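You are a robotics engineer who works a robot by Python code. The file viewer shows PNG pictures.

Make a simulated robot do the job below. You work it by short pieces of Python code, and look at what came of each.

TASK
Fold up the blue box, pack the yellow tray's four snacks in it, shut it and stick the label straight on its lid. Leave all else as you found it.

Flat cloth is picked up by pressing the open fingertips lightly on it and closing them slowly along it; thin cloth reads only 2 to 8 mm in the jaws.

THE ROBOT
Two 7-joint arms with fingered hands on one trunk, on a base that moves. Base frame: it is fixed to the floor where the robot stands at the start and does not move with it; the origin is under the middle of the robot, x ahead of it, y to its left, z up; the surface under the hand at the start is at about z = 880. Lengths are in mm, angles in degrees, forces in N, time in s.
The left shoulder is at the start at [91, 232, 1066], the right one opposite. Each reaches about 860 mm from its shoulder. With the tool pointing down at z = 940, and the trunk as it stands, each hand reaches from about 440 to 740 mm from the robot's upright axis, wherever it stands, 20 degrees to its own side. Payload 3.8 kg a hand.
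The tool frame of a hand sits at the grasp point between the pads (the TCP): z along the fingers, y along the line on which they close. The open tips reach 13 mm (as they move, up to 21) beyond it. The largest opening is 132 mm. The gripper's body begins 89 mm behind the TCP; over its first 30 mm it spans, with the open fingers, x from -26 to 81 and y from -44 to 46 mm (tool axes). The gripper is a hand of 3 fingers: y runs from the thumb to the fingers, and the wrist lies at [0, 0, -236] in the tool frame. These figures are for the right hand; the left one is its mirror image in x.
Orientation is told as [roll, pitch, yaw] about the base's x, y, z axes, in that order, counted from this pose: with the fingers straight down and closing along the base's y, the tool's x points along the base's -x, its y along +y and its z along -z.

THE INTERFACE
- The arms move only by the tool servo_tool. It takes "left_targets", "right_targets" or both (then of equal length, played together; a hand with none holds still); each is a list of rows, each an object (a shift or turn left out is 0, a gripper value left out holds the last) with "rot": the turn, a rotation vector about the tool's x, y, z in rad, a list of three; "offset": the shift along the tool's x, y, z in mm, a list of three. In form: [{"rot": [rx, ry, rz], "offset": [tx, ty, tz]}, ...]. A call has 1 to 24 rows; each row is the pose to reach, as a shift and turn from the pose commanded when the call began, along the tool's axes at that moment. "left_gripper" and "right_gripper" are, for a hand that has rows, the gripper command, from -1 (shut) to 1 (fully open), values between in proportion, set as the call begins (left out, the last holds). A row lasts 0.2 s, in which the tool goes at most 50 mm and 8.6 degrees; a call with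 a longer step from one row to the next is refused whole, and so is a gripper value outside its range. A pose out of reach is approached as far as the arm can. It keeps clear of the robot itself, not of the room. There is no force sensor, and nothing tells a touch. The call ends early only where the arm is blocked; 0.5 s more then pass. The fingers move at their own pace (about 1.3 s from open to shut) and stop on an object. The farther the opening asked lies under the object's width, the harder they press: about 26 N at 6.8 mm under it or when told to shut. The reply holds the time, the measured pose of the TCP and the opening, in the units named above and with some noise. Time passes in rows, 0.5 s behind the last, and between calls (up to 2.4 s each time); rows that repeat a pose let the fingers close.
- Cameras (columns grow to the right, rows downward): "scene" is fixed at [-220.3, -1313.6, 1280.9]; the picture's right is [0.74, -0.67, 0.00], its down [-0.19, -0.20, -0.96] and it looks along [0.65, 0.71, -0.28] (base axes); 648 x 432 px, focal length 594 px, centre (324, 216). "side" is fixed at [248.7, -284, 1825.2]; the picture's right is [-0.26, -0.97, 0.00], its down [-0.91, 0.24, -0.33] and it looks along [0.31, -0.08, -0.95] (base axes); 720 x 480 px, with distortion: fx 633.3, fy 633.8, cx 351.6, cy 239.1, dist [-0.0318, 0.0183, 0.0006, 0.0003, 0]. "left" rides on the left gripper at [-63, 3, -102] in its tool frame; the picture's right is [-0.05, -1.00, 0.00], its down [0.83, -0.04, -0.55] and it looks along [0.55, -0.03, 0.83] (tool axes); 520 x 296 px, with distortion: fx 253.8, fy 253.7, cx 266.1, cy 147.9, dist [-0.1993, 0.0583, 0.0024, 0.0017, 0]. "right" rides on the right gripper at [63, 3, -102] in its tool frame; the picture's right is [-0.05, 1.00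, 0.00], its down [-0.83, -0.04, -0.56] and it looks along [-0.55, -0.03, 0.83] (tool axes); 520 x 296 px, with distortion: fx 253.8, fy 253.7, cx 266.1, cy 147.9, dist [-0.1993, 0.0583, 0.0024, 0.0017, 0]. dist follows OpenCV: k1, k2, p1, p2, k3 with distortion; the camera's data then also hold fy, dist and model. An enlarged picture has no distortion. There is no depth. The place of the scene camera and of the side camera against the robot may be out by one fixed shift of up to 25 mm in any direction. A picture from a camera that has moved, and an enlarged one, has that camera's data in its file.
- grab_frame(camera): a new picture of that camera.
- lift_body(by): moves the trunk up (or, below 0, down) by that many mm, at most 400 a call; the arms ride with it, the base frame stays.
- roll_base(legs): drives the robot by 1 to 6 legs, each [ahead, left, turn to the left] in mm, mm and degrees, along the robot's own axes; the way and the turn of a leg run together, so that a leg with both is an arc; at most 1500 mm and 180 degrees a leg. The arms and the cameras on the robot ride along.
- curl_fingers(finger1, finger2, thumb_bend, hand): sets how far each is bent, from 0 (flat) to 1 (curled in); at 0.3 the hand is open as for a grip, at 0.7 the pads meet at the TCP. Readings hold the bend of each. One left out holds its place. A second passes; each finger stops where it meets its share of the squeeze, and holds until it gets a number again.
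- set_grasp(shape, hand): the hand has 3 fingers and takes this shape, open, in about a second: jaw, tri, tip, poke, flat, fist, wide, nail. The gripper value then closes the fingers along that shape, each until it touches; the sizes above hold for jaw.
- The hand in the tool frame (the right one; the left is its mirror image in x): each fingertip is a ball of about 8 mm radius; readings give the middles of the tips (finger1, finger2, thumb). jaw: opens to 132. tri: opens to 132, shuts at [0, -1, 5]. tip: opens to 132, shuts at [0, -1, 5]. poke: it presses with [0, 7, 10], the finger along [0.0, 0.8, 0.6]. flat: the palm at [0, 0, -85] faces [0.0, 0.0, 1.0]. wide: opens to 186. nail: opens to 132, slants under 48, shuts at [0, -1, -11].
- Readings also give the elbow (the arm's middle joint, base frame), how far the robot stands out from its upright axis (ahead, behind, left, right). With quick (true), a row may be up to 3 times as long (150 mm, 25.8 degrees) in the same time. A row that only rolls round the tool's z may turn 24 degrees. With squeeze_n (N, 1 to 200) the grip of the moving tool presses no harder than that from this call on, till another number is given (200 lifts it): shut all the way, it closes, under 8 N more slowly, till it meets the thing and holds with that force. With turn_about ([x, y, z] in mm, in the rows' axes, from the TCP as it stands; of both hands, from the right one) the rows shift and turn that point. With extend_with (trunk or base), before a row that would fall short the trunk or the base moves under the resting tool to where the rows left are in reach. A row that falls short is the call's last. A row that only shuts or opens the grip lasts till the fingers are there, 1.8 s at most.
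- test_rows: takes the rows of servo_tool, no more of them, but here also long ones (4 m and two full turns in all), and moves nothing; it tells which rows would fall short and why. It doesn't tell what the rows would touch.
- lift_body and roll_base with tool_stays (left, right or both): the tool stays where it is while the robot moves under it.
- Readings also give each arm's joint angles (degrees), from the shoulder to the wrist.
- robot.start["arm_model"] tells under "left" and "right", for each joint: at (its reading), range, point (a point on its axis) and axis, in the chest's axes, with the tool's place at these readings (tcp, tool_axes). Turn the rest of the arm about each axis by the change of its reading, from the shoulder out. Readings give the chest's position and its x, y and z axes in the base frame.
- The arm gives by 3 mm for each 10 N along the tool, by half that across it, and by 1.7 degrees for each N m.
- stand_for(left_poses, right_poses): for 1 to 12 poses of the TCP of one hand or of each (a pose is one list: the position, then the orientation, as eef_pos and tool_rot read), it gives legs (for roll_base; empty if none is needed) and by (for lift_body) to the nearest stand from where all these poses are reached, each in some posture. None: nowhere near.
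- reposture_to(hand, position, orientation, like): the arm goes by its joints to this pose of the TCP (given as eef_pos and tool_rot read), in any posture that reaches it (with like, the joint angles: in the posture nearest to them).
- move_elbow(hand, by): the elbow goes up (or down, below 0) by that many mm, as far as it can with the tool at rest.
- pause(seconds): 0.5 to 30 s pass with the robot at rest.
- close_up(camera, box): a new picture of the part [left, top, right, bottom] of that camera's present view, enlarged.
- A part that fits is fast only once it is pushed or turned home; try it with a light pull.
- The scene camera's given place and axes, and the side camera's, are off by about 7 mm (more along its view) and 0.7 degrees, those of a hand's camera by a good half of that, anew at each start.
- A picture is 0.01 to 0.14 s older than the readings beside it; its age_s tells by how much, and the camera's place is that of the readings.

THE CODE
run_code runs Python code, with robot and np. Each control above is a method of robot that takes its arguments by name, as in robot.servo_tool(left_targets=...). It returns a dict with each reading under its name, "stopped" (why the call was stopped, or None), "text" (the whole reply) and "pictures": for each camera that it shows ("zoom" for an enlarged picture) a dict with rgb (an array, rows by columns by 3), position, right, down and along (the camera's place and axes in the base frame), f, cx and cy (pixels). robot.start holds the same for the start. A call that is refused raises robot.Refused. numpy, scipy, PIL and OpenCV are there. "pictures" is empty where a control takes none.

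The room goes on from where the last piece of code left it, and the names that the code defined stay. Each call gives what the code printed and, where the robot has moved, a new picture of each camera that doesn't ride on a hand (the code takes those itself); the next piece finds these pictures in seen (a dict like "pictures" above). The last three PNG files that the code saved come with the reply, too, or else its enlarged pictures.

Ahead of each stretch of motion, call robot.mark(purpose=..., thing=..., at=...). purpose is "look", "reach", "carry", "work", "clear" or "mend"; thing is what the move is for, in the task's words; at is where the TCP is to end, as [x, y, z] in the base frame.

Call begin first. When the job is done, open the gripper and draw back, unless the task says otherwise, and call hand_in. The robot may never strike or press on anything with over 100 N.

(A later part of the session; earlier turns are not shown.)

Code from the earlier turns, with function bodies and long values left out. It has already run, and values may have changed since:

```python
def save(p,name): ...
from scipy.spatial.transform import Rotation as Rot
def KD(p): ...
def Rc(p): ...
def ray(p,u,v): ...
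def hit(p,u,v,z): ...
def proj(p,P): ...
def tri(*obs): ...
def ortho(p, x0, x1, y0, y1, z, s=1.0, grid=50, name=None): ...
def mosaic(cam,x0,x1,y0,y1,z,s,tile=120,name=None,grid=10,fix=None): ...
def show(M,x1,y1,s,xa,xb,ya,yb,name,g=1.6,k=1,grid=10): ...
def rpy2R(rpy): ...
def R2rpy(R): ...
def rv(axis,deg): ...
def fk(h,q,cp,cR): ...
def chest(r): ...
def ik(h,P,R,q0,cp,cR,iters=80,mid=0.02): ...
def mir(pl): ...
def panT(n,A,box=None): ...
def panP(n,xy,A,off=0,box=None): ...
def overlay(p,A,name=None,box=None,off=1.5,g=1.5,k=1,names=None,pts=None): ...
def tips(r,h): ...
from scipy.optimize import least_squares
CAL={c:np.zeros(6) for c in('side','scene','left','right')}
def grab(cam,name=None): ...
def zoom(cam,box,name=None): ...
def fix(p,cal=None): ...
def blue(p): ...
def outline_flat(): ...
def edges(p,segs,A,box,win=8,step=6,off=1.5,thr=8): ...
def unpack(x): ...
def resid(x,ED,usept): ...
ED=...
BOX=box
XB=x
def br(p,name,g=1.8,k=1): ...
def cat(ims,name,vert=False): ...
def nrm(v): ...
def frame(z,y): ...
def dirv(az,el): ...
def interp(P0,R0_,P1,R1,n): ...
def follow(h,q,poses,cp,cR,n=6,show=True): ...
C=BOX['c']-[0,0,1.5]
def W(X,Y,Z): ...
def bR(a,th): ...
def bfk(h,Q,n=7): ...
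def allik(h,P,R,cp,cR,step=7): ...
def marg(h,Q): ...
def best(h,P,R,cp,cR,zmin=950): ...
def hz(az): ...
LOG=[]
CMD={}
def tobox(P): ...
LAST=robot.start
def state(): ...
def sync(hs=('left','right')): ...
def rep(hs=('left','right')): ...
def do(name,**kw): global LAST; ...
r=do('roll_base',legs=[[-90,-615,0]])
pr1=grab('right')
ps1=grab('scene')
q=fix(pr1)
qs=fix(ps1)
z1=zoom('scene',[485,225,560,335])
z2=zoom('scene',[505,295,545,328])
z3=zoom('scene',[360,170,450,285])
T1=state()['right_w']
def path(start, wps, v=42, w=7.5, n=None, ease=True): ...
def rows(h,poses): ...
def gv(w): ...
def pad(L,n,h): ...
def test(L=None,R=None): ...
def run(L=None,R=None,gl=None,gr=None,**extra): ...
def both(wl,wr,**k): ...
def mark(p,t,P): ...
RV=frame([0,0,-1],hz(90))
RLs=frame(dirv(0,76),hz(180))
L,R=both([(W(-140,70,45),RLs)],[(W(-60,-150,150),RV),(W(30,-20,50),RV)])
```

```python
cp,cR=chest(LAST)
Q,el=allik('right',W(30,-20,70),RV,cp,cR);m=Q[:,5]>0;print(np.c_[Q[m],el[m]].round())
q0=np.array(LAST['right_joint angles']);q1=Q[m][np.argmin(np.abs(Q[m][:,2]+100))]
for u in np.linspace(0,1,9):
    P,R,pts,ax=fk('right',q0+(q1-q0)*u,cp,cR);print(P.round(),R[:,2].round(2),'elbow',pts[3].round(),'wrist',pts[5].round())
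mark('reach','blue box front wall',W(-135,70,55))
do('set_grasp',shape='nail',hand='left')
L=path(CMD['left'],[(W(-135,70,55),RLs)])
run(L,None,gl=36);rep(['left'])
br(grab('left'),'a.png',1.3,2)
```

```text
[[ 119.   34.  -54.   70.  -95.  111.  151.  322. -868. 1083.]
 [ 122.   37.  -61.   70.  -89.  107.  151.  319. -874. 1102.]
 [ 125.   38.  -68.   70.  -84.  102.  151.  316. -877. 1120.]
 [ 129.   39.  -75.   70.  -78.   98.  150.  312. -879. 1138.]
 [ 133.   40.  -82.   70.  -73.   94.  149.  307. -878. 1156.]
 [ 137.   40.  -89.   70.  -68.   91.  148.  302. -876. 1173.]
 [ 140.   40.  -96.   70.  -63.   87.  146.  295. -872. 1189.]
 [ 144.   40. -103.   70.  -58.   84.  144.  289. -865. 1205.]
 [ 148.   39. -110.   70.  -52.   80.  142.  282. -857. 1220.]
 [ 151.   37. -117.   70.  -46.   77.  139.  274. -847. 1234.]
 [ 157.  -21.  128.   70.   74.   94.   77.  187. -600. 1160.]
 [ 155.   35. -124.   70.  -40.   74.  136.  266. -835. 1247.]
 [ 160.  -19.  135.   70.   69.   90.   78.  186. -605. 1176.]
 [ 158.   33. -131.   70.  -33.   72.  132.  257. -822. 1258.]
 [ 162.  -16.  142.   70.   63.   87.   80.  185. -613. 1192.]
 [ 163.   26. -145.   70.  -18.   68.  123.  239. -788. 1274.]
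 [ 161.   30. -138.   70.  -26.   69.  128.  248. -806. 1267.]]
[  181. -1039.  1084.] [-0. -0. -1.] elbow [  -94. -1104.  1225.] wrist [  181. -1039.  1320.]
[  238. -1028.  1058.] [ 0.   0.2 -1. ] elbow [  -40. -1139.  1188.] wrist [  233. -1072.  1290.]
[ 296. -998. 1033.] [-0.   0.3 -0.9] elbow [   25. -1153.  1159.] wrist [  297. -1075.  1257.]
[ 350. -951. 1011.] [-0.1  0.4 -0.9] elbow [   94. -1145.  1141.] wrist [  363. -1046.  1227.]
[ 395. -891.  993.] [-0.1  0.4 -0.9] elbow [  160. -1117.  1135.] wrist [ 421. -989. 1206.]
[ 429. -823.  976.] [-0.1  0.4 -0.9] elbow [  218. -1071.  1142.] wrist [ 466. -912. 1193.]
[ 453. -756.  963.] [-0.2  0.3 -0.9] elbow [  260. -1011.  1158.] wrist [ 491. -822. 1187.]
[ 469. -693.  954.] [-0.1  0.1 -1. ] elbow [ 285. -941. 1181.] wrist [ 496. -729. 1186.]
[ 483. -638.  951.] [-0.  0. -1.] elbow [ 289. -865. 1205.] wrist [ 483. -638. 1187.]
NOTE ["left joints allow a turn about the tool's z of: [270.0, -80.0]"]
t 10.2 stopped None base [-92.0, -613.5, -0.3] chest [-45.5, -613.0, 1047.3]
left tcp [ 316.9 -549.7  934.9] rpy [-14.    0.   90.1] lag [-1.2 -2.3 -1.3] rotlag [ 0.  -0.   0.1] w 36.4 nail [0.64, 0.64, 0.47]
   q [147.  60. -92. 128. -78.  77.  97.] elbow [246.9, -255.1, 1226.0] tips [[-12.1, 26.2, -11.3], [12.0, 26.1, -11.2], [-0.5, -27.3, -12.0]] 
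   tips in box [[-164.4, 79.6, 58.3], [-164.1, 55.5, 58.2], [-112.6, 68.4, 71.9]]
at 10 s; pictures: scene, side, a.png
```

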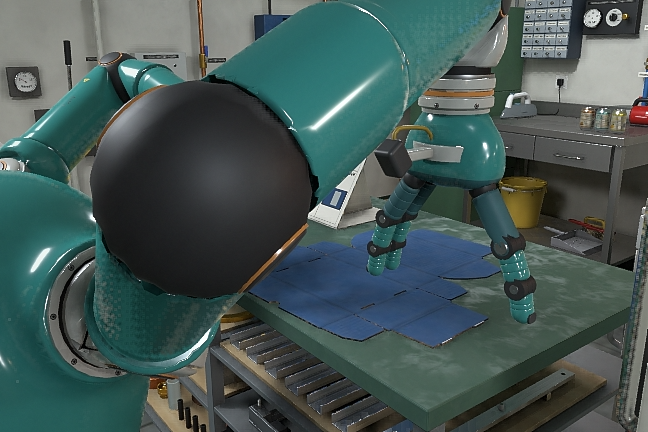

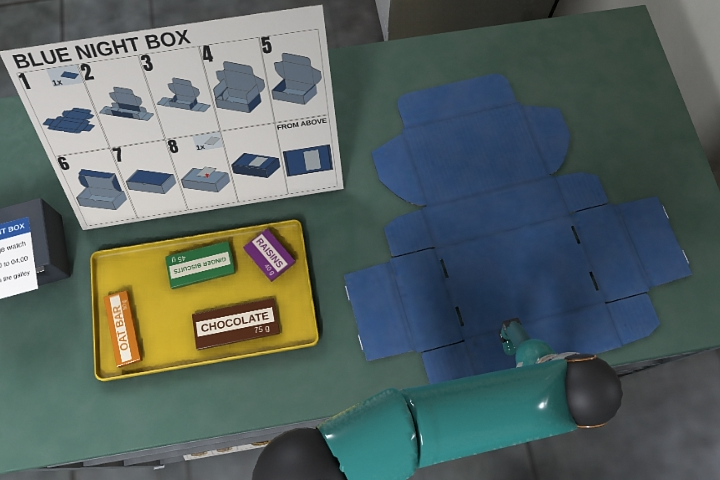

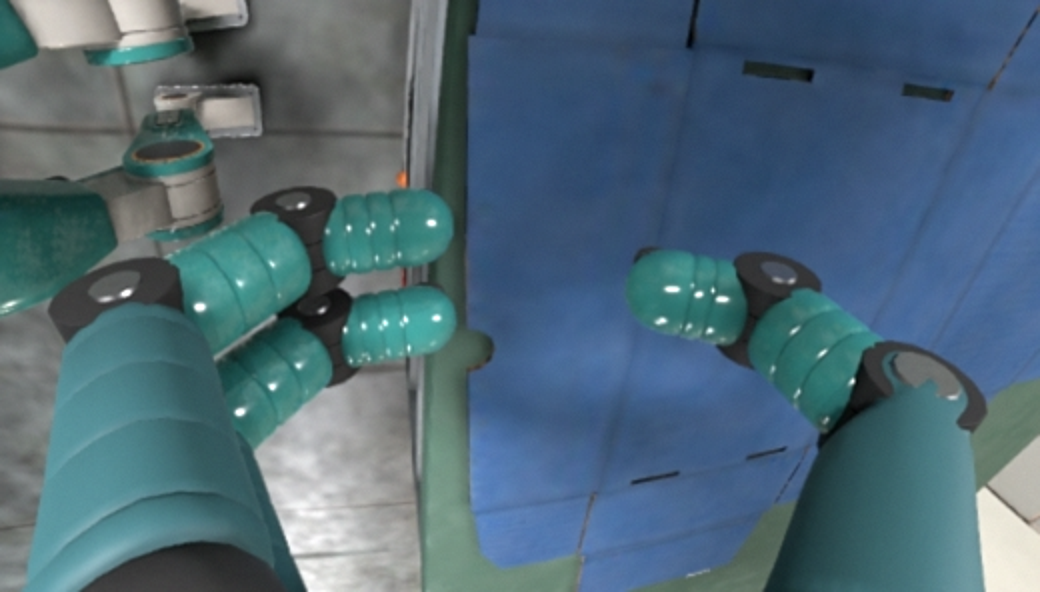

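```python
def cmdfit(h,n=10):
    # the commanded pose, from what test_rows tells of the fingertips
    tp=state()[h+'_tips'];rng=np.random.default_rng(1);O=rng.uniform(-3,3,(n,3));Y=[]
    for o in O:
        r=robot.test_rows(**{h+'_targets':[{'offset':[float(x) for x in o],'rot':[0,0,0]}]})
        Y.append(np.mean(r[h+' fingertips at the last pose, as now bent (base frame)'],0)-CMD[h][1]@(o+tp.mean(0)))
    return np.mean(Y,0),np.std(Y,0)
for h in('left','right'): print(h,cmdfit(h),CMD[h][0],state()[h][0])
def camloc(h):
    p=grab(h);P,R=state()[h];return R.T@(p['position']-P)
print(camloc('left'),camloc('right'))
def clear_fridge(q0,q1):
    o=1e9
    for u in np.linspace(0,1,30):
        P,R,pts,ax=fk('right',q0+(q1-q0)*u,cp,cR)
        for a,b,rad in((pts[3],pts[5],55),(pts[5],P,50)):
            for x in np.linspace(a,b,12):
                o=min(o,np.hypot(x[0]-374,x[1]+1136)-10-rad,np.hypot(max(296-x[0],0),x[1]+1182)-rad)
    return o
for T in((30,-20,70),(-20,-60,90),(-40,-100,110)):
    Q,el=allik('right',W(*T),RV,cp,cR);m=Q[:,5]>0;q1=Q[m][np.argmin(np.abs(Q[m][:,2]+100))];print(T,q1.round(),clear_fridge(q0,q1))
```

```text
left (array([ 318. , -548.3,  935.4]), array([0.2, 0.2, 0.2])) [ 318.1 -547.4  936.2] [ 316.9 -549.7  934.9]
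right (array([  182.1, -1038.9,  1083.6]), array([0.2, 0.2, 0.3])) [  181.7 -1038.7  1084. ] [  181.7 -1038.6  1084.1]
[ -66.4    2.9 -102.7] [  61.2    3.3 -103.1]
(30, -20, 70) [ 144.   40. -103.   70.  -58.   84.  144.] 19.30179648523628
(-20, -60, 90) [ 149.   51. -103.   88.  -58.   82.  150.] 41.92819514190944
(-40, -100, 110) [ 151.   59. -103.   95.  -57.   84.  150.] 50.790697610102626
at 10 s; pictures: scene, side
```

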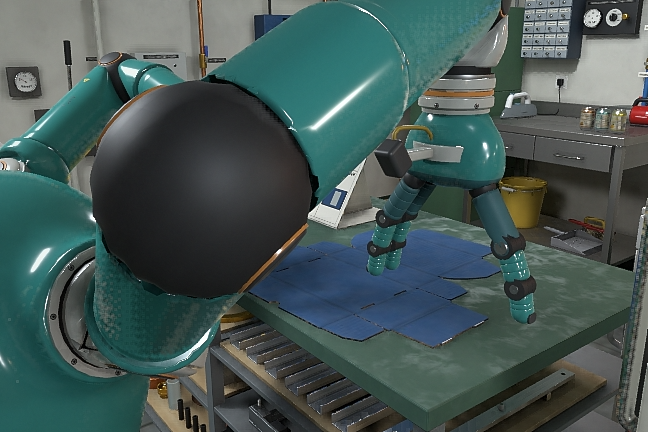

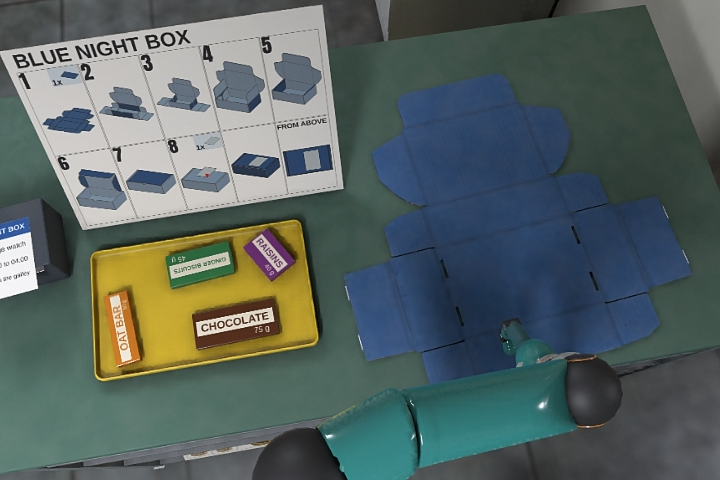

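```python
def resync(h):
    sync([h]);P,sd=cmdfit(h,6);CMD[h]=(P,CMD[h][1])
CMD['left']=(cmdfit('left')[0],CMD['left'][1])
PL1=zoom('left',[0,0,520,296]);PL1c=CMD['left']
mark('reach','blue box floor',W(30,-20,13))
r=do('reposture_to',hand='right',position=[float(x) for x in W(-20,-60,90)],orientation=[0,0,0],like=[149,51,-103,88,-58,82,150])
resync('right');rep()
PR1=zoom('right',[0,0,520,296])
overlay(fix(PL1),{},'a.png',k=2,pts=state()['left_w']);overlay(fix(PR1),{},'b.png',k=2,pts=state()['right_w'])
```

```text
t 13.8 stopped None base [-92.0, -613.5, -0.3] chest [-45.5, -613.0, 1047.8]
left tcp [ 316.7 -549.8  935. ] rpy [-14.   0.  90.] lag [-1.3 -1.5 -0.4] rotlag [ 0. -0. -0.] w 36.4 nail [0.64, 0.64, 0.47]
   q [147.  60. -93. 128. -78.  77.  97.] elbow [250.6, -255.2, 1229.2] tips [[-12.1, 26.2, -11.3], [12.0, 26.1, -11.2], [-0.5, -27.3, -12.0]] 
   tips in box [[-164.6, 79.5, 58.4], [-164.3, 55.4, 58.3], [-112.8, 68.2, 72.0]]
right tcp [ 431.5 -678.6  972.2] rpy [0.  0.2 0. ] lag [-1.  -0.4  1. ] rotlag [0. 0. 0.] w 131.8 jaw [0.3, 0.3, 0.3]
   q [ 148.   51. -102.   88.  -58.   83.  151.] elbow [263.7, -925.9, 1226.3] tips [[12.2, 74.0, 4.8], [-12.2, 74.7, 5.1], [0.8, -75.1, 4.2]] 
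   tips in box [[-33.4, 13.4, 86.2], [-9.0, 14.2, 85.8], [-21.1, -135.6, 86.8]]
at 14 s; pictures: scene, side, a.png, b.png
```

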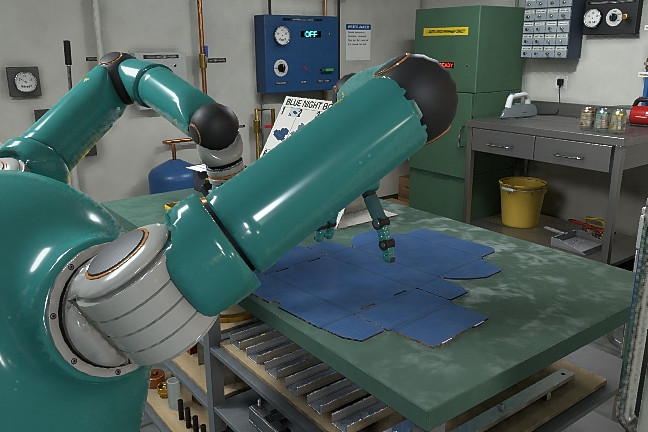

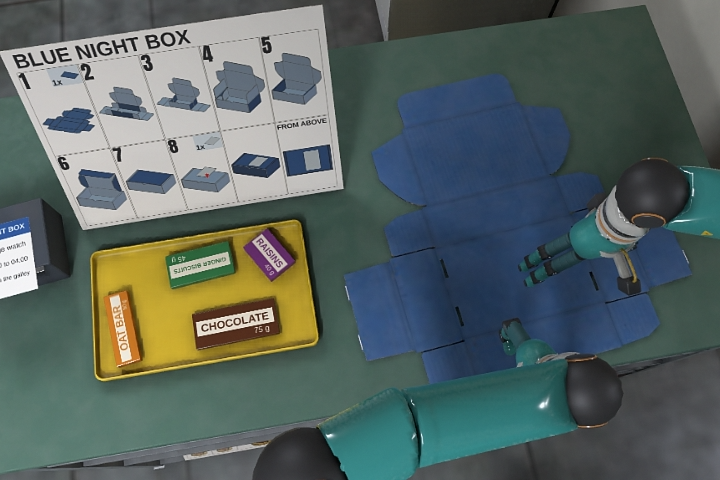

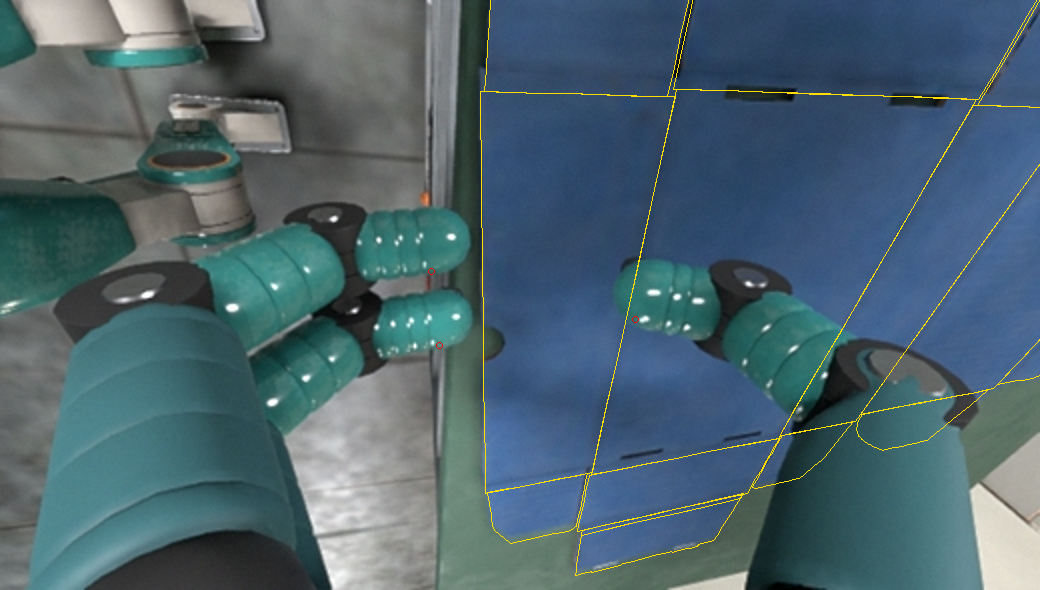

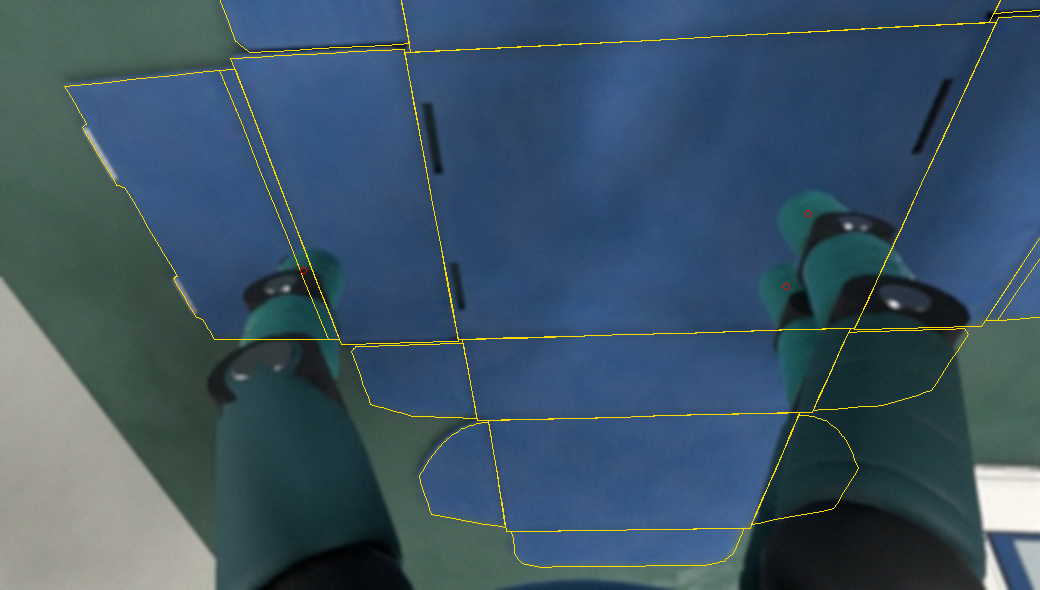

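```python
print(camloc('left'),camloc('right'),PL1['position'],grab('left')['position'])
for h in('left','right'):
    p=grab(h);print(h,(state()[h][1].T@Rc(p).T).round(4).tolist())
zl=zoom('left',[120,80,380,228]);overlay(fix(zl),{},'a.png',k=2,pts=state()['left_w'],names=[])
zr1=zoom('right',[360,70,480,170]);zr2=zoom('right',[90,100,210,200])
cat([overlay(fix(zr2),{},None,k=1.3,pts=state()['right_w'],names=[]),overlay(fix(zr1),{},None,k=1.3,pts=state()['right_w'],names=[])],'b.png')
zs1=zoom('side',[480,230,600,350]);zs2=zoom('scene',[300,190,410,270])
TT=np.vstack([state()['left_w'],state()['right_w']])
cat([overlay(fix(zs1),{},None,pts=TT,names=[]),overlay(fix(zs2),{},None,pts=TT,names=[])],'c.png')
print(zl['f'],zr1['f'],zs1['f'],zs2['f'],zs1['rgb'].shape)
```

```text
[ -66.4    2.8 -102.7] [  61.8    3.7 -102. ] [ 289.1 -483.3 1033.8] [ 289.1 -483.4 1034. ]
left [[-0.051, 0.8294, 0.5562], [-0.9987, -0.0427, -0.0279], [0.0005, -0.5568, 0.8306]]
right [[-0.0522, -0.8312, -0.5535], [0.9987, -0.0433, -0.0292], [0.0002, -0.5543, 0.8323]]
461.8 640.2 2533.7 3204.7 (482, 720, 3)
at 14 s; pictures: a.png, b.png, c.png
```

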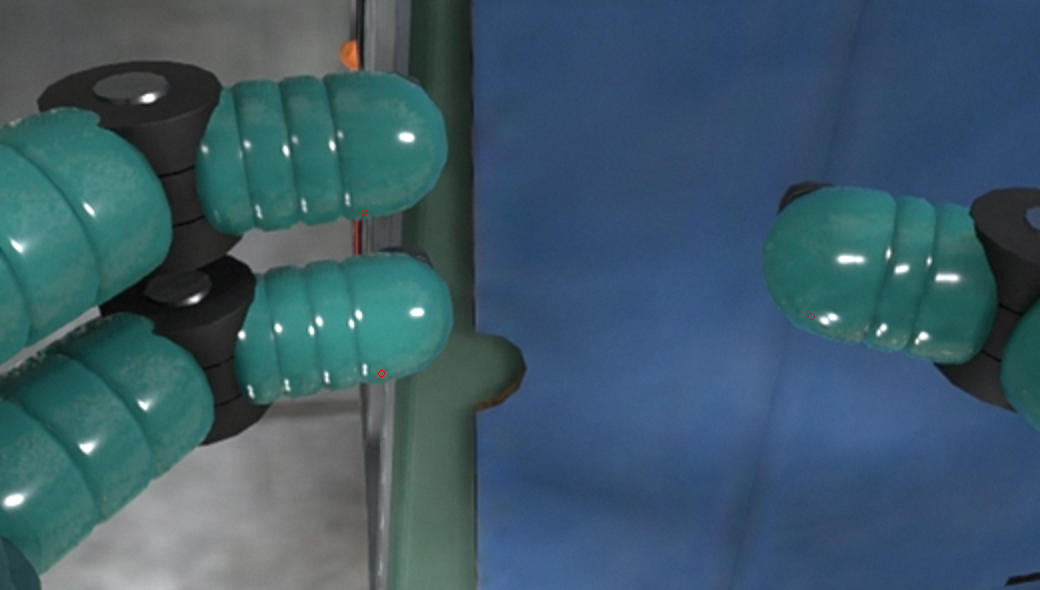

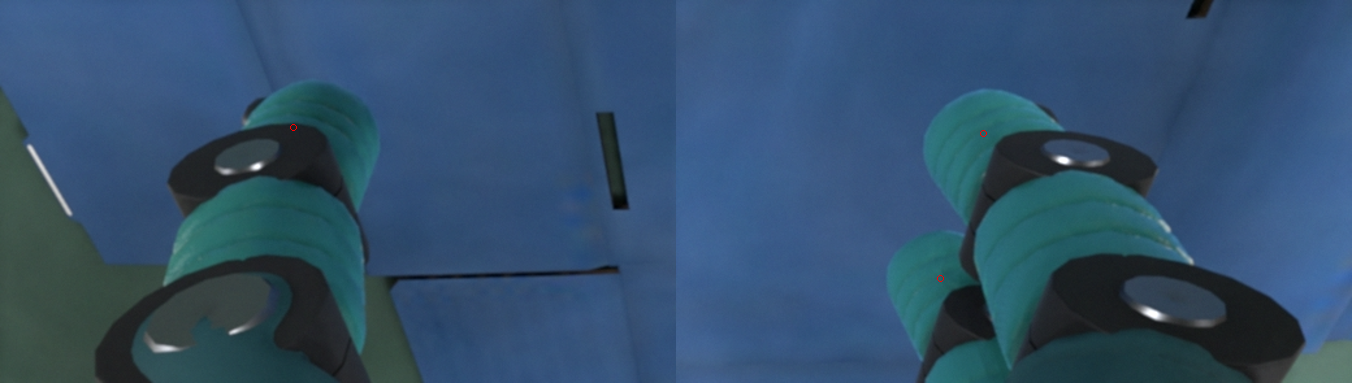

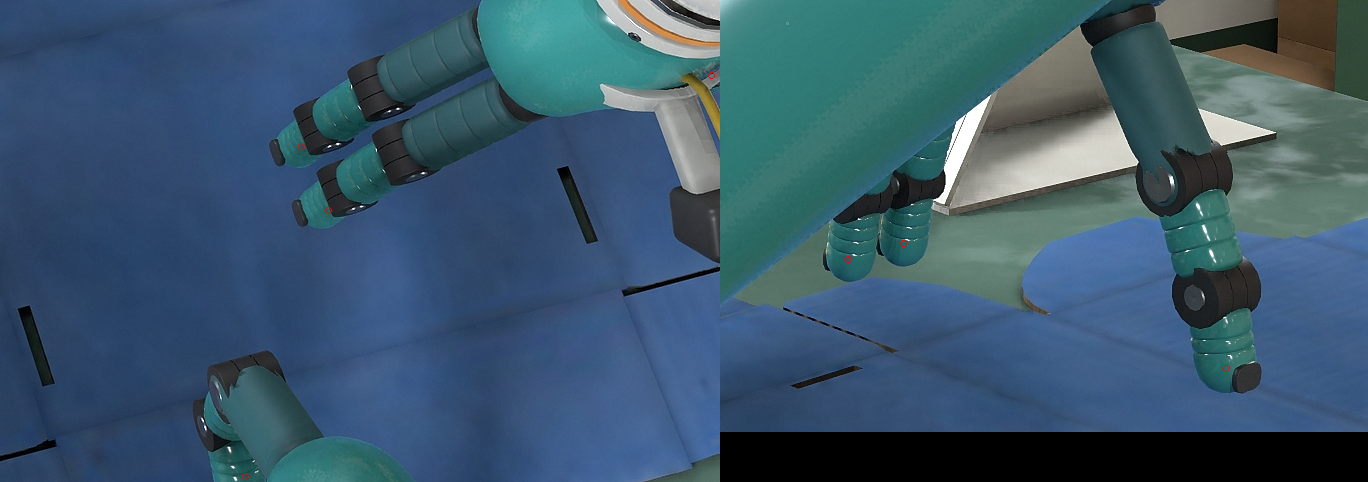

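```python
MN={'left':(np.array([-63,3,-102.]),np.array([[-0.051,0.8294,0.5562],[-0.9987,-0.0427,-0.0279],[0.0005,-0.5568,0.8306]])),
    'right':(np.array([63,3,-102.]),np.array([[-0.051,-0.8294,-0.5562],[0.9987,-0.0427,-0.0279],[-0.0005,-0.5568,0.8306]]))}
MC={'left':np.zeros(6),'right':np.zeros(6)}
def hcam(p,pose,mc=None):
    h=p['cam'];c=MC[h] if mc is None else mc;t,Rm=MN[h];U,_,Vt=np.linalg.svd(Rm);Rm=U@Vt;q=dict(p)
    q['position']=pose[0]+pose[1]@(t+Rm@c[:3]);q['right'],q['down'],q['along']=(pose[1]@Rm@Rot.from_rotvec(np.radians(c[3:])).as_matrix()).T;return q
I0=(np.zeros(3),np.eye(3));S=state()
SIL={'left':[(zl,2,0,S['left_tips'][0],0,[(365,71),(410,80),(438,112),(447,145),(435,185),(400,210)]),(zl,2,0,S['left_tips'][1],0,[(385,252),(425,264),(448,295),(453,315),(440,355),(405,378)]),(zl,2,0,S['left_tips'][2],1,[(835,186),(790,205),(765,245),(763,265),(780,305),(815,331)])],
 'right':[(zr1,1.3,676,S['right_tips'][0],0,[(923,146),(930,118),(950,99),(988,89),(1020,95)]),(zr1,1.3,676,S['right_tips'][1],0,[(887,278),(893,254),(915,237),(945,231)]),(zr2,1.3,0,S['right_tips'][2],1,[(270,97),(290,85),(315,80),(350,91),(372,113),(380,140)])]}
def rs(x):
    r=[]
    for i,h in enumerate(('left','right')):
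        c=x[6*i:6*i+6];r+=list(c[:3]/3)+list(c[3:]/0.3)
        for p,k,ou,T,th,pts in SIL[h]:
            q=hcam(p,I0,c)
            for u,v in pts:
                o,d=ray(q,(u-ou+0.5)/k-0.5,(v+0.5)/k-0.5);r.append((np.linalg.norm(np.cross(T-o,d))-x[12+th])/0.25)
    return np.array(r+[(x[12]-8)/0.3,(x[13]-9)/0.5])
s=least_squares(rs,np.r_[np.zeros(12),8,9]);print(s.x.round(2).tolist(),s.fun.round(1))
MC['left']=s.x[:6];MC['right']=s.x[6:12]
_edges=edges
def edges2(q,segs,A,box,**k):
    global fix
    f0=fix;fix=lambda p,cal=None:p
    try: return _edges(q,segs,A,box,**k)
    finally: fix=f0
ZL=[zoom('left',[200,0,400,114]),zoom('left',[200,190,400,296]),PL1]
ZR=[zoom('right',[0,0,260,148]),zoom('right',[130,170,350,296]),PR1]
def fitflat(h,Z,box0):
    box=dict(box0)
    for it in range(3):
        E=[(hcam(p,CMD[h]),edges2(hcam(p,CMD[h]),outline_flat(),{},box,win=(14,8,5)[it],step=4)) for p in Z]
        def f(x):
            b={'c':x[:3],'yaw':x[3]};r=[]
            for q,e in E:
                if e: r+=list(((proj(q,panP('floor',[a[1] for a in e],{},1.5,b))-np.array([a[2] for a in e]))*np.array([a[3] for a in e])).sum(1))
            return np.array(r)
        s=least_squares(f,np.r_[box['c'],box['yaw']],loss='soft_l1');box={'c':s.x[:3],'yaw':s.x[3]}
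    print(h,[len(e) for q,e in E],box,np.std(s.fun));return box
bl=fitflat('left',ZL,BOX);brr=fitflat('right',ZR,BOX);print(BOX)
overlay(hcam(PL1,CMD['left']),{},'a.png',k=2,box=bl);overlay(hcam(PR1,CMD['right']),{},'b.png',k=2,box=brr)
```

```text
[-1.64, 4.42, 1.59, -0.19, -0.01, -0.49, -5.54, 2.69, -7.26, -0.21, 0.05, 0.08, 7.81, 8.61] [-0.5  1.5  0.5 -0.6 -0.  -1.6 -0.5  0.2 -0.5  0.1  0.6  0.1  1.5  0.5 -0.6 -0.2 -0.3 -0.3  0.  -0.6 -0.3  0.1 -0.3  0.9 -1.8  0.9 -2.4 -0.7  0.2  0.3 -1.
  0.1 -0.1 -1.3 -0.9 -0.8  1.   0.8  0.9 -0.2 -0.1  0.5 -0.3 -0.3  0.2 -0.6 -0.8]
left [16, 103, 133] {'c': array([ 451.5, -617. ,  885. ]), 'yaw': np.float64(-0.36002665911693543)} 0.6884118509804189
right [32, 104, 157] {'c': array([ 454.5, -616.8,  884.9]), 'yaw': np.float64(-1.3382368999163379)} 1.2776963685069378
{'c': array([ 452.6, -618.2,  882.7]), 'yaw': np.float64(-0.3444616955942326)}
at 14 s; pictures: a.png, b.png
```

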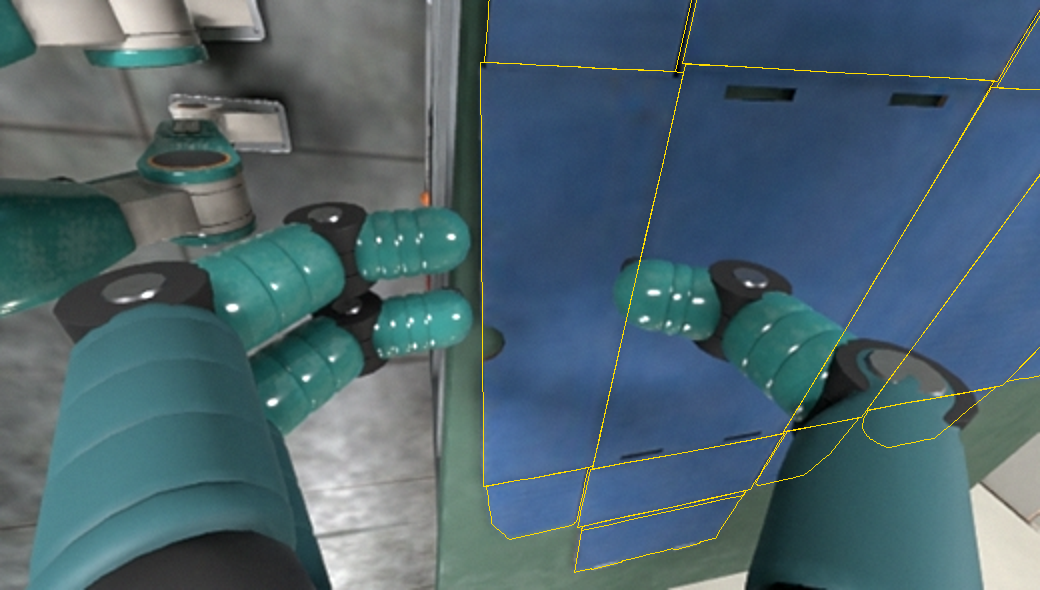

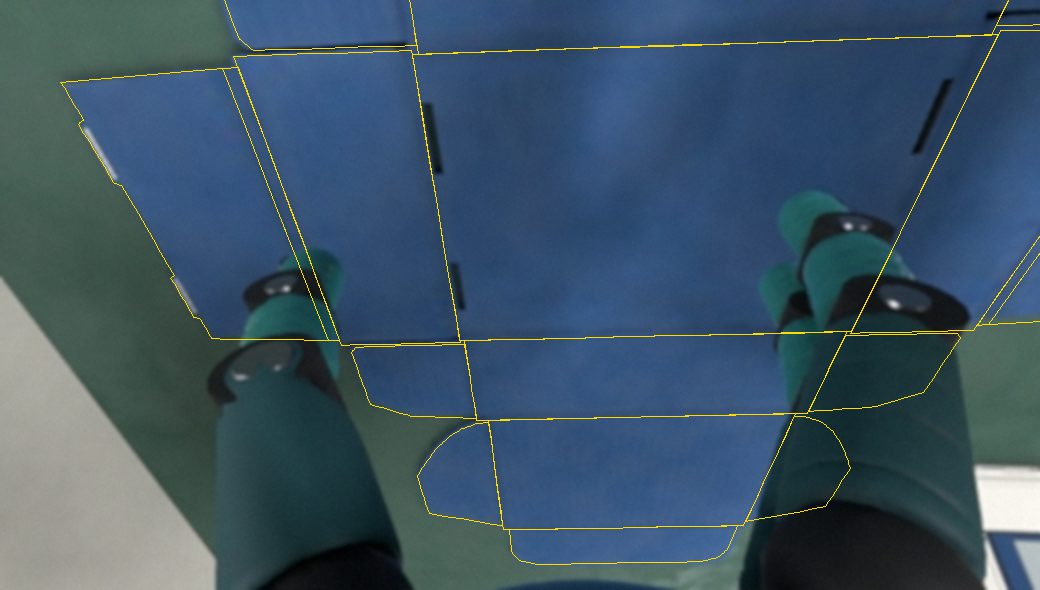

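```python
SL={'left':[(PL1,(-39.2,109),(761,94)),(PL1,(39.2,109),(918,100)),(PL1,(-39.2,-109),(642,453)),(PL1,(39.2,-109),(743,436))],
    'right':[(PR1,(-39.2,-109),(432,138)),(PR1,(39.2,-109),(458,286)),(PR1,(-39.2,109),(933,116))]}
ZZ={'left':ZL,'right':ZR}
x=np.r_[MC['left'],MC['right'],7.8,8.6,BOX['c'],BOX['yaw'],np.zeros(6)];EE={'left':[],'right':[]}
def rj(x):
    r=list(rs(x[:14]));b={'c':x[14:17],'yaw':x[17]}
    r+=list((x[14:17]-BOX['c'])/2)+[(x[17]-BOX['yaw'])/0.15]+list(x[18:24]/0.8)
    for i,h in enumerate(('left','right')):
        c=x[6*i:6*i+6];pose=(CMD[h][0]+x[18+3*i:21+3*i],CMD[h][1])
        for p,xy,uv in SL[h]: r+=list((proj(hcam(p,pose,c),panP('floor',xy,{},1.0,b))[0]-((np.array(uv)+.5)/2-.5))/0.4)
        for p,e in EE[h]:
            if e: r+=list(((proj(hcam(p,pose,c),panP('floor',[a[1] for a in e],{},1.5,b))-np.array([a[2] for a in e]))*np.array([a[3] for a in e])).sum(1)/2.0)
    return np.array(r)
for it in range(3):
    s=least_squares(rj,x,loss='soft_l1');x=s.x;b={'c':x[14:17],'yaw':x[17]}
    for i,h in enumerate(('left','right')):
        pose=(CMD[h][0]+x[18+3*i:21+3*i],CMD[h][1]);EE[h]=[(p,edges2(hcam(p,pose,x[6*i:6*i+6]),outline_flat(),{},b,win=7,step=4)) for p in ZZ[h]]
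    print(x.round(2).tolist(),np.std(s.fun))
print(s.fun[:70].round(1))
overlay(hcam(PL1,(CMD['left'][0]+x[18:21],CMD['left'][1]),x[:6]),{},'a.png',k=2,box=b,pts=CMD['left'][0]+x[18:21]+S['left_tips']@CMD['left'][1].T);overlay(hcam(PR1,(CMD['right'][0]+x[21:24],CMD['right'][1]),x[6:12]),{},'b.png',k=2,box=b,pts=CMD['right'][0]+x[21:24]+S['right_tips']@CMD['right'][1].T)
```

```text
[-1.53, 4.43, 1.45, -0.19, -0.06, -0.46, -5.4, 1.64, -7.35, -0.69, 0.01, 0.04, 7.82, 8.56, 451.7, -619.58, 883.96, -0.51, -0.32, -0.36, 0.25, 0.51, 0.66, -0.47] 0.7350389058722923
[-1.03, 4.52, 1.67, -0.14, -0.29, -0.4, -3.89, 3.94, -7.29, 0.34, -0.5, -0.16, 7.88, 8.52, 451.07, -620.01, 883.08, -0.56, -0.29, -0.5, -0.31, 0.58, 1.05, 0.24] 0.5230043176925255
[-1.03, 4.51, 1.67, -0.15, -0.29, -0.4, -3.68, 4.06, -7.28, 0.4, -0.57, -0.18, 7.87, 8.53, 451.01, -620.04, 883.11, -0.56, -0.33, -0.52, -0.29, 0.66, 1.12, 0.22] 0.4708762714926887
[-0.3  1.5  0.6 -0.5 -1.  -1.3 -0.6  0.3 -0.2  0.4  0.7 -0.1  1.4  0.5 -0.6 -0.3 -0.4 -0.7  0.1 -0.6 -0.2  0.2  0.1  1.3 -1.2  1.4 -2.4  1.3 -1.9 -0.6 -1.6
 -0.2 -0.1 -1.  -0.6 -0.7  1.8  2.   2.1 -0.1 -0.3  0.1 -0.7 -0.4  0.6 -0.4 -0.9 -0.8 -0.9  0.2 -1.4 -0.4 -0.6 -0.4  0.8  1.4  0.3 -1.9 -0.3  0.1 -0.3  0.
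  1.4  0.2  0.   0.6  0.7 -0.2 -0.1  0. ]
at 14 s; pictures: a.png, b.png
```

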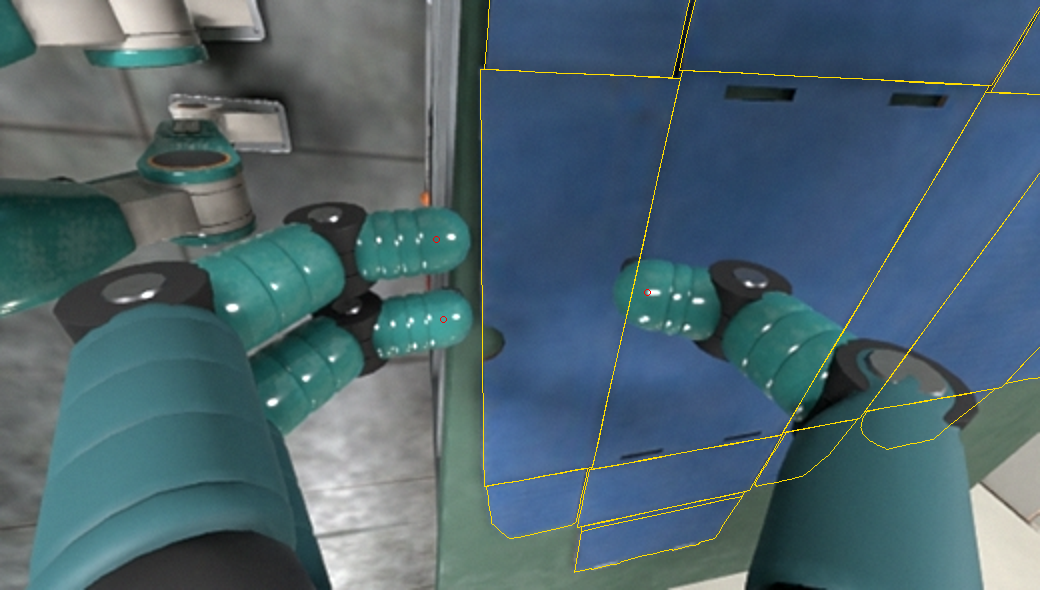

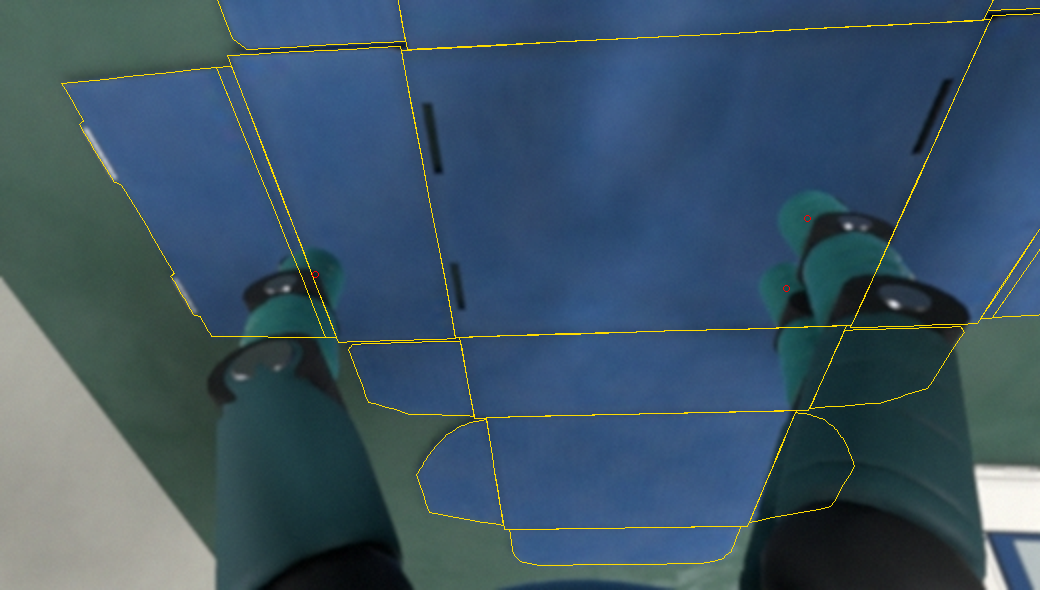

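```python
MC['left']=x[:6].copy();MC['right']=x[6:12].copy()
def setbox(b):
    global BOX,C
    BOX={'c':np.array(b['c'],float),'yaw':float(b['yaw'])};C=BOX['c']-[0,0,1.5]
setbox({'c':[451.2,-619.6,883.0],'yaw':-0.48})
# refit the fixed cameras to this pose
xx=XB.copy();xx[24:27]=BOX['c'];xx[27]=BOX['yaw']
def rf(y):
    z=xx.copy();z[:12]=y[:12];z[29:32]=y[12:];return resid(z,ED[:2],False)
s=least_squares(rf,np.r_[xx[:12],xx[29:32]],loss='soft_l1');CAL['side']=s.x[:6];CAL['scene']=s.x[6:12];print(s.x)
def cam(p,pose=None): return hcam(p,pose or CMD[p['cam']]) if p['cam'] in MC else fix(p)
q=hcam(PL1,I0)
def onx(q,u,v,xv): o,d=ray(q,u,v);return o+d*(xv-o[0])/d[0]
for nm,uv,xv in(('dip',(329,217),-22),('pip',(133,289),-23),('tdip',(745,276),-11.5),('tpip',(898,371),-13)): print(nm,onx(q,uv[0]/2,uv[1]/2,xv))
q=hcam(PR1,I0)
for nm,uv,xv in(('open dip',(852,223),22),('open pip',(905,297),23)): print(nm,onx(q,uv[0]/2,uv[1]/2,xv))
z=zoom('left',[180,20,300,110]);br(z,'a.png',1.5,2);q=cam(z)
print([tobox(hit(q,u,140,881.5)).round(1) for u in range(100,260,20)])
```

```text
[ 11.1 -13.5   4.1   0.1   0.2   0.2   4.   -0.9 -11.6  -0.1   0.2   0.4   2.2 -11.8   2.1]
dip [-22.   44.5 -23.5]
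pip [-23.   59.4 -53.4]
tdip [-11.5 -45.8 -20.3]
tpip [-13.  -57.8 -52. ]
open dip [ 22.   67.6 -21.1]
open pip [ 23.   57.  -52.3]
[array([-172. ,   88.5,    0. ]), array([-168.3,   88.5,    0. ]), array([-164.6,   88.5,    0. ]), array([-160.8,   88.6,    0. ]), array([-157. ,   88.6,    0. ]), array([-153.1,   88.6,    0. ]), array([-149.2,   88.6,    0. ]), array([-145.2,   88.6,    0. ])]
at 14 s; pictures: a.png
```

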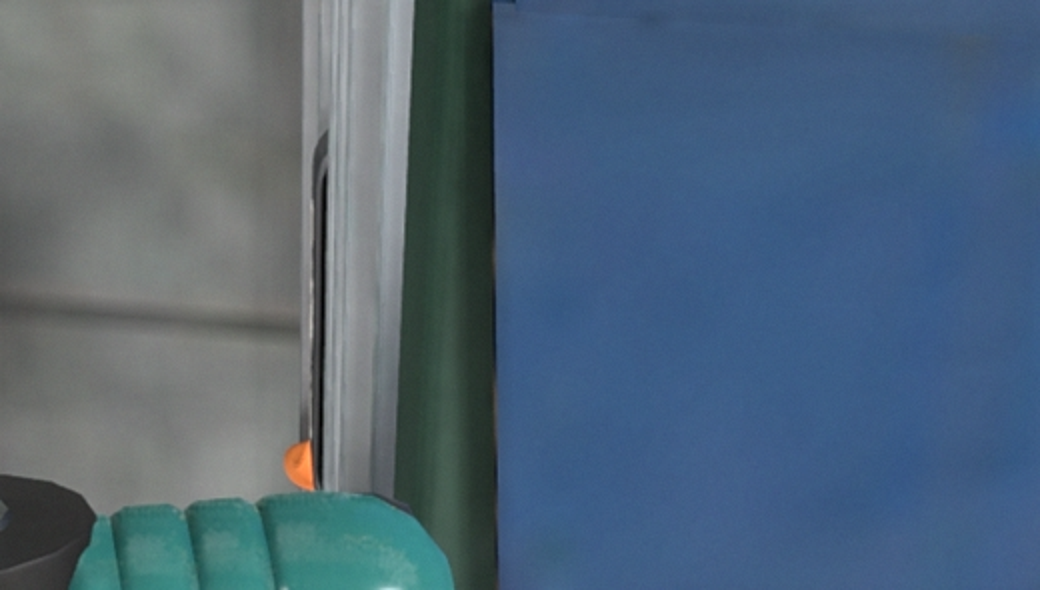

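```python
def Rb(): return rv([0,0,1],BOX['yaw'])
def nailpt(h,a,b,g=56):
    t=state()[h+'_tips'][:2].mean(0);g=np.radians(g)
    return t+a*np.array([0,-np.sin(g),np.cos(g)])+b*np.array([0,np.cos(g),np.sin(g)])
def at(Pw,R,loc): return (np.array(Pw)-R@np.array(loc),R)
RLs=Rb()@frame(dirv(0,82),hz(180));RV=Rb()@frame([0,0,-1],hz(90))
NL=nailpt('left',8,10.5);NU=nailpt('left',8,8);print(NL,NU,RLs@(NU-NL))
HOLD=W(42,-27,11)
wl=[at(W(-149,66,12),RLs,NL)];wr=[(W(42,-27,30),RV)]
L,R=both(wl,wr,v=30)
L+=path(L[-1],[at(W(-149,66,-1),RLs,NL)],n=3);R+=path(R[-1],[(HOLD,RV)],n=3)
test(L,R)
mark('reach','blue box front wall',L[-1][0])
run(L,R);rep()
z=zoom('left',[130,80,330,194]);overlay(cam(z),{},'a.png',k=2,names=[])
```

```text
[-0.  25.4  1.9] [-0.  24.  -0.1] [ 1.1 -0.   2.2]
8 rows: every row is in reach
left fingertips at the last pose, as now bent (base frame): [[300.0, -540.0, 893.0], [300.0, -564.0, 893.0], [352.0, -553.0, 902.0]]
right fingertips at the last pose, as now bent (base frame): [[482.0, -573.0, 888.0], [506.0, -573.0, 888.0], [492.0, -722.0, 889.0]]
NOTE ["left joints allow a turn about the tool's z of: [260.0, -80.0]", "right joints allow a turn about the tool's z of: [30.0, -320.0]"]
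t 15.9 stopped None base [-92.0, -613.5, -0.3] chest [-45.8, -613.1, 1047.3]
left tcp [ 326.4 -553.2  886.5] rpy [-8.  -0.2 89.4] lag [-1.2 -0.6  0.6] rotlag [ 0.2 -0.  -0.1] w 36.4 nail [0.64, 0.64, 0.47]
   q [141.  57. -96. 124. -79.  73.  93.] elbow [272.1, -267.2, 1200.2] tips [[-12.1, 26.2, -11.3], [12.0, 26.1, -11.2], [-0.5, -27.3, -12.0]] 
   tips in box [[-152.8, 77.5, 12.6], [-152.8, 53.4, 12.4], [-100.0, 65.7, 20.7]]
right tcp [ 493.2 -646.9  894.8] rpy [ 0.1 -0.3 -0.6] lag [0.2 0.1 2.3] rotlag [ 0.1 -0.3 -0.1] w 131.8 jaw [0.3, 0.3, 0.3]
   q [ 139.   40. -103.   72.  -62.   78.  145.] elbow [303.1, -873.8, 1173.2] tips [[12.2, 74.0, 4.8], [-12.2, 74.7, 5.1], [0.8, -75.1, 4.2]] 
   tips in box [[30.2, 47.1, 8.6], [54.6, 47.7, 8.4], [41.3, -102.0, 9.0]]
at 16 s; pictures: scene, side, a.png
```

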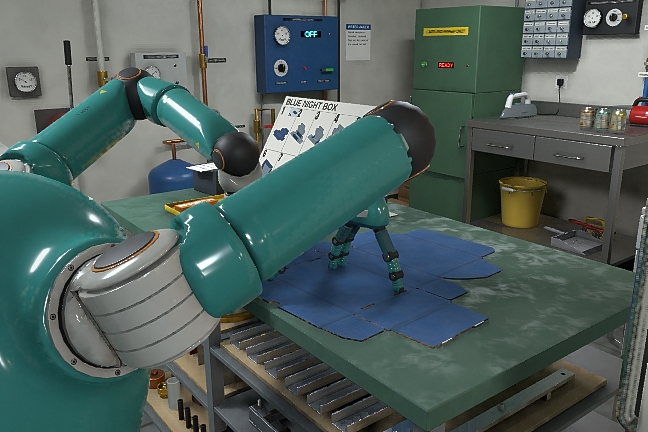

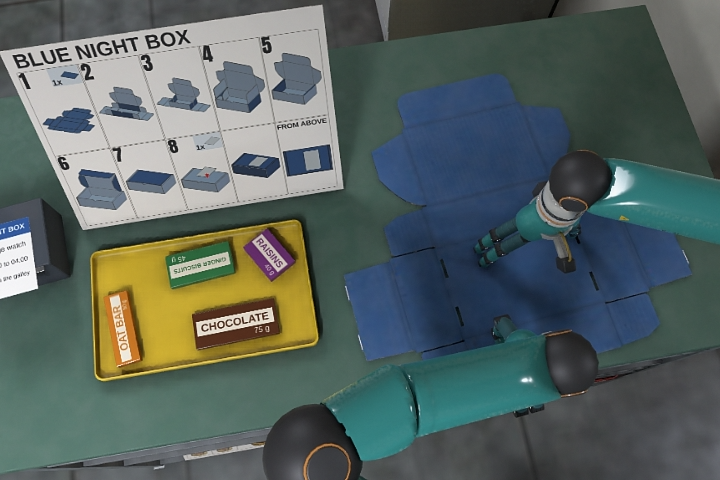

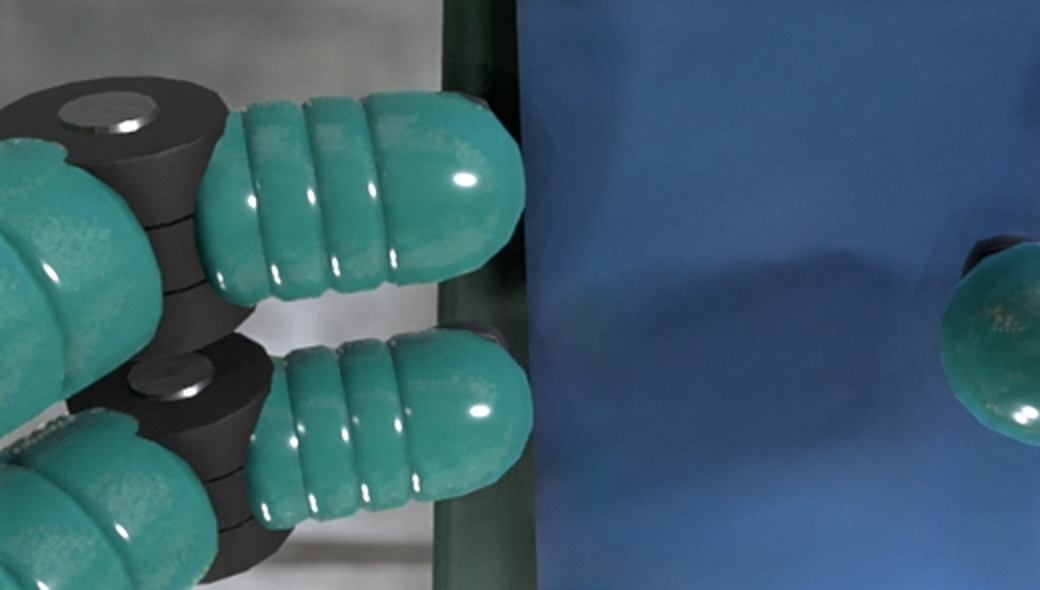

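```python
PL2=zoom('left',[0,0,520,296]);PR2=zoom('right',[0,0,520,296])
overlay(cam(PL2,state()['left']),{},'a.png',k=2);overlay(cam(PR2,state()['right']),{},'b.png',k=2)
z=zoom('scene',[375,262,425,300]);overlay(cam(z),{},'c.png',k=1.3,names=[],pts=state()['right_w'])
```

```text
at 16 s; pictures: a.png, b.png, c.png
```

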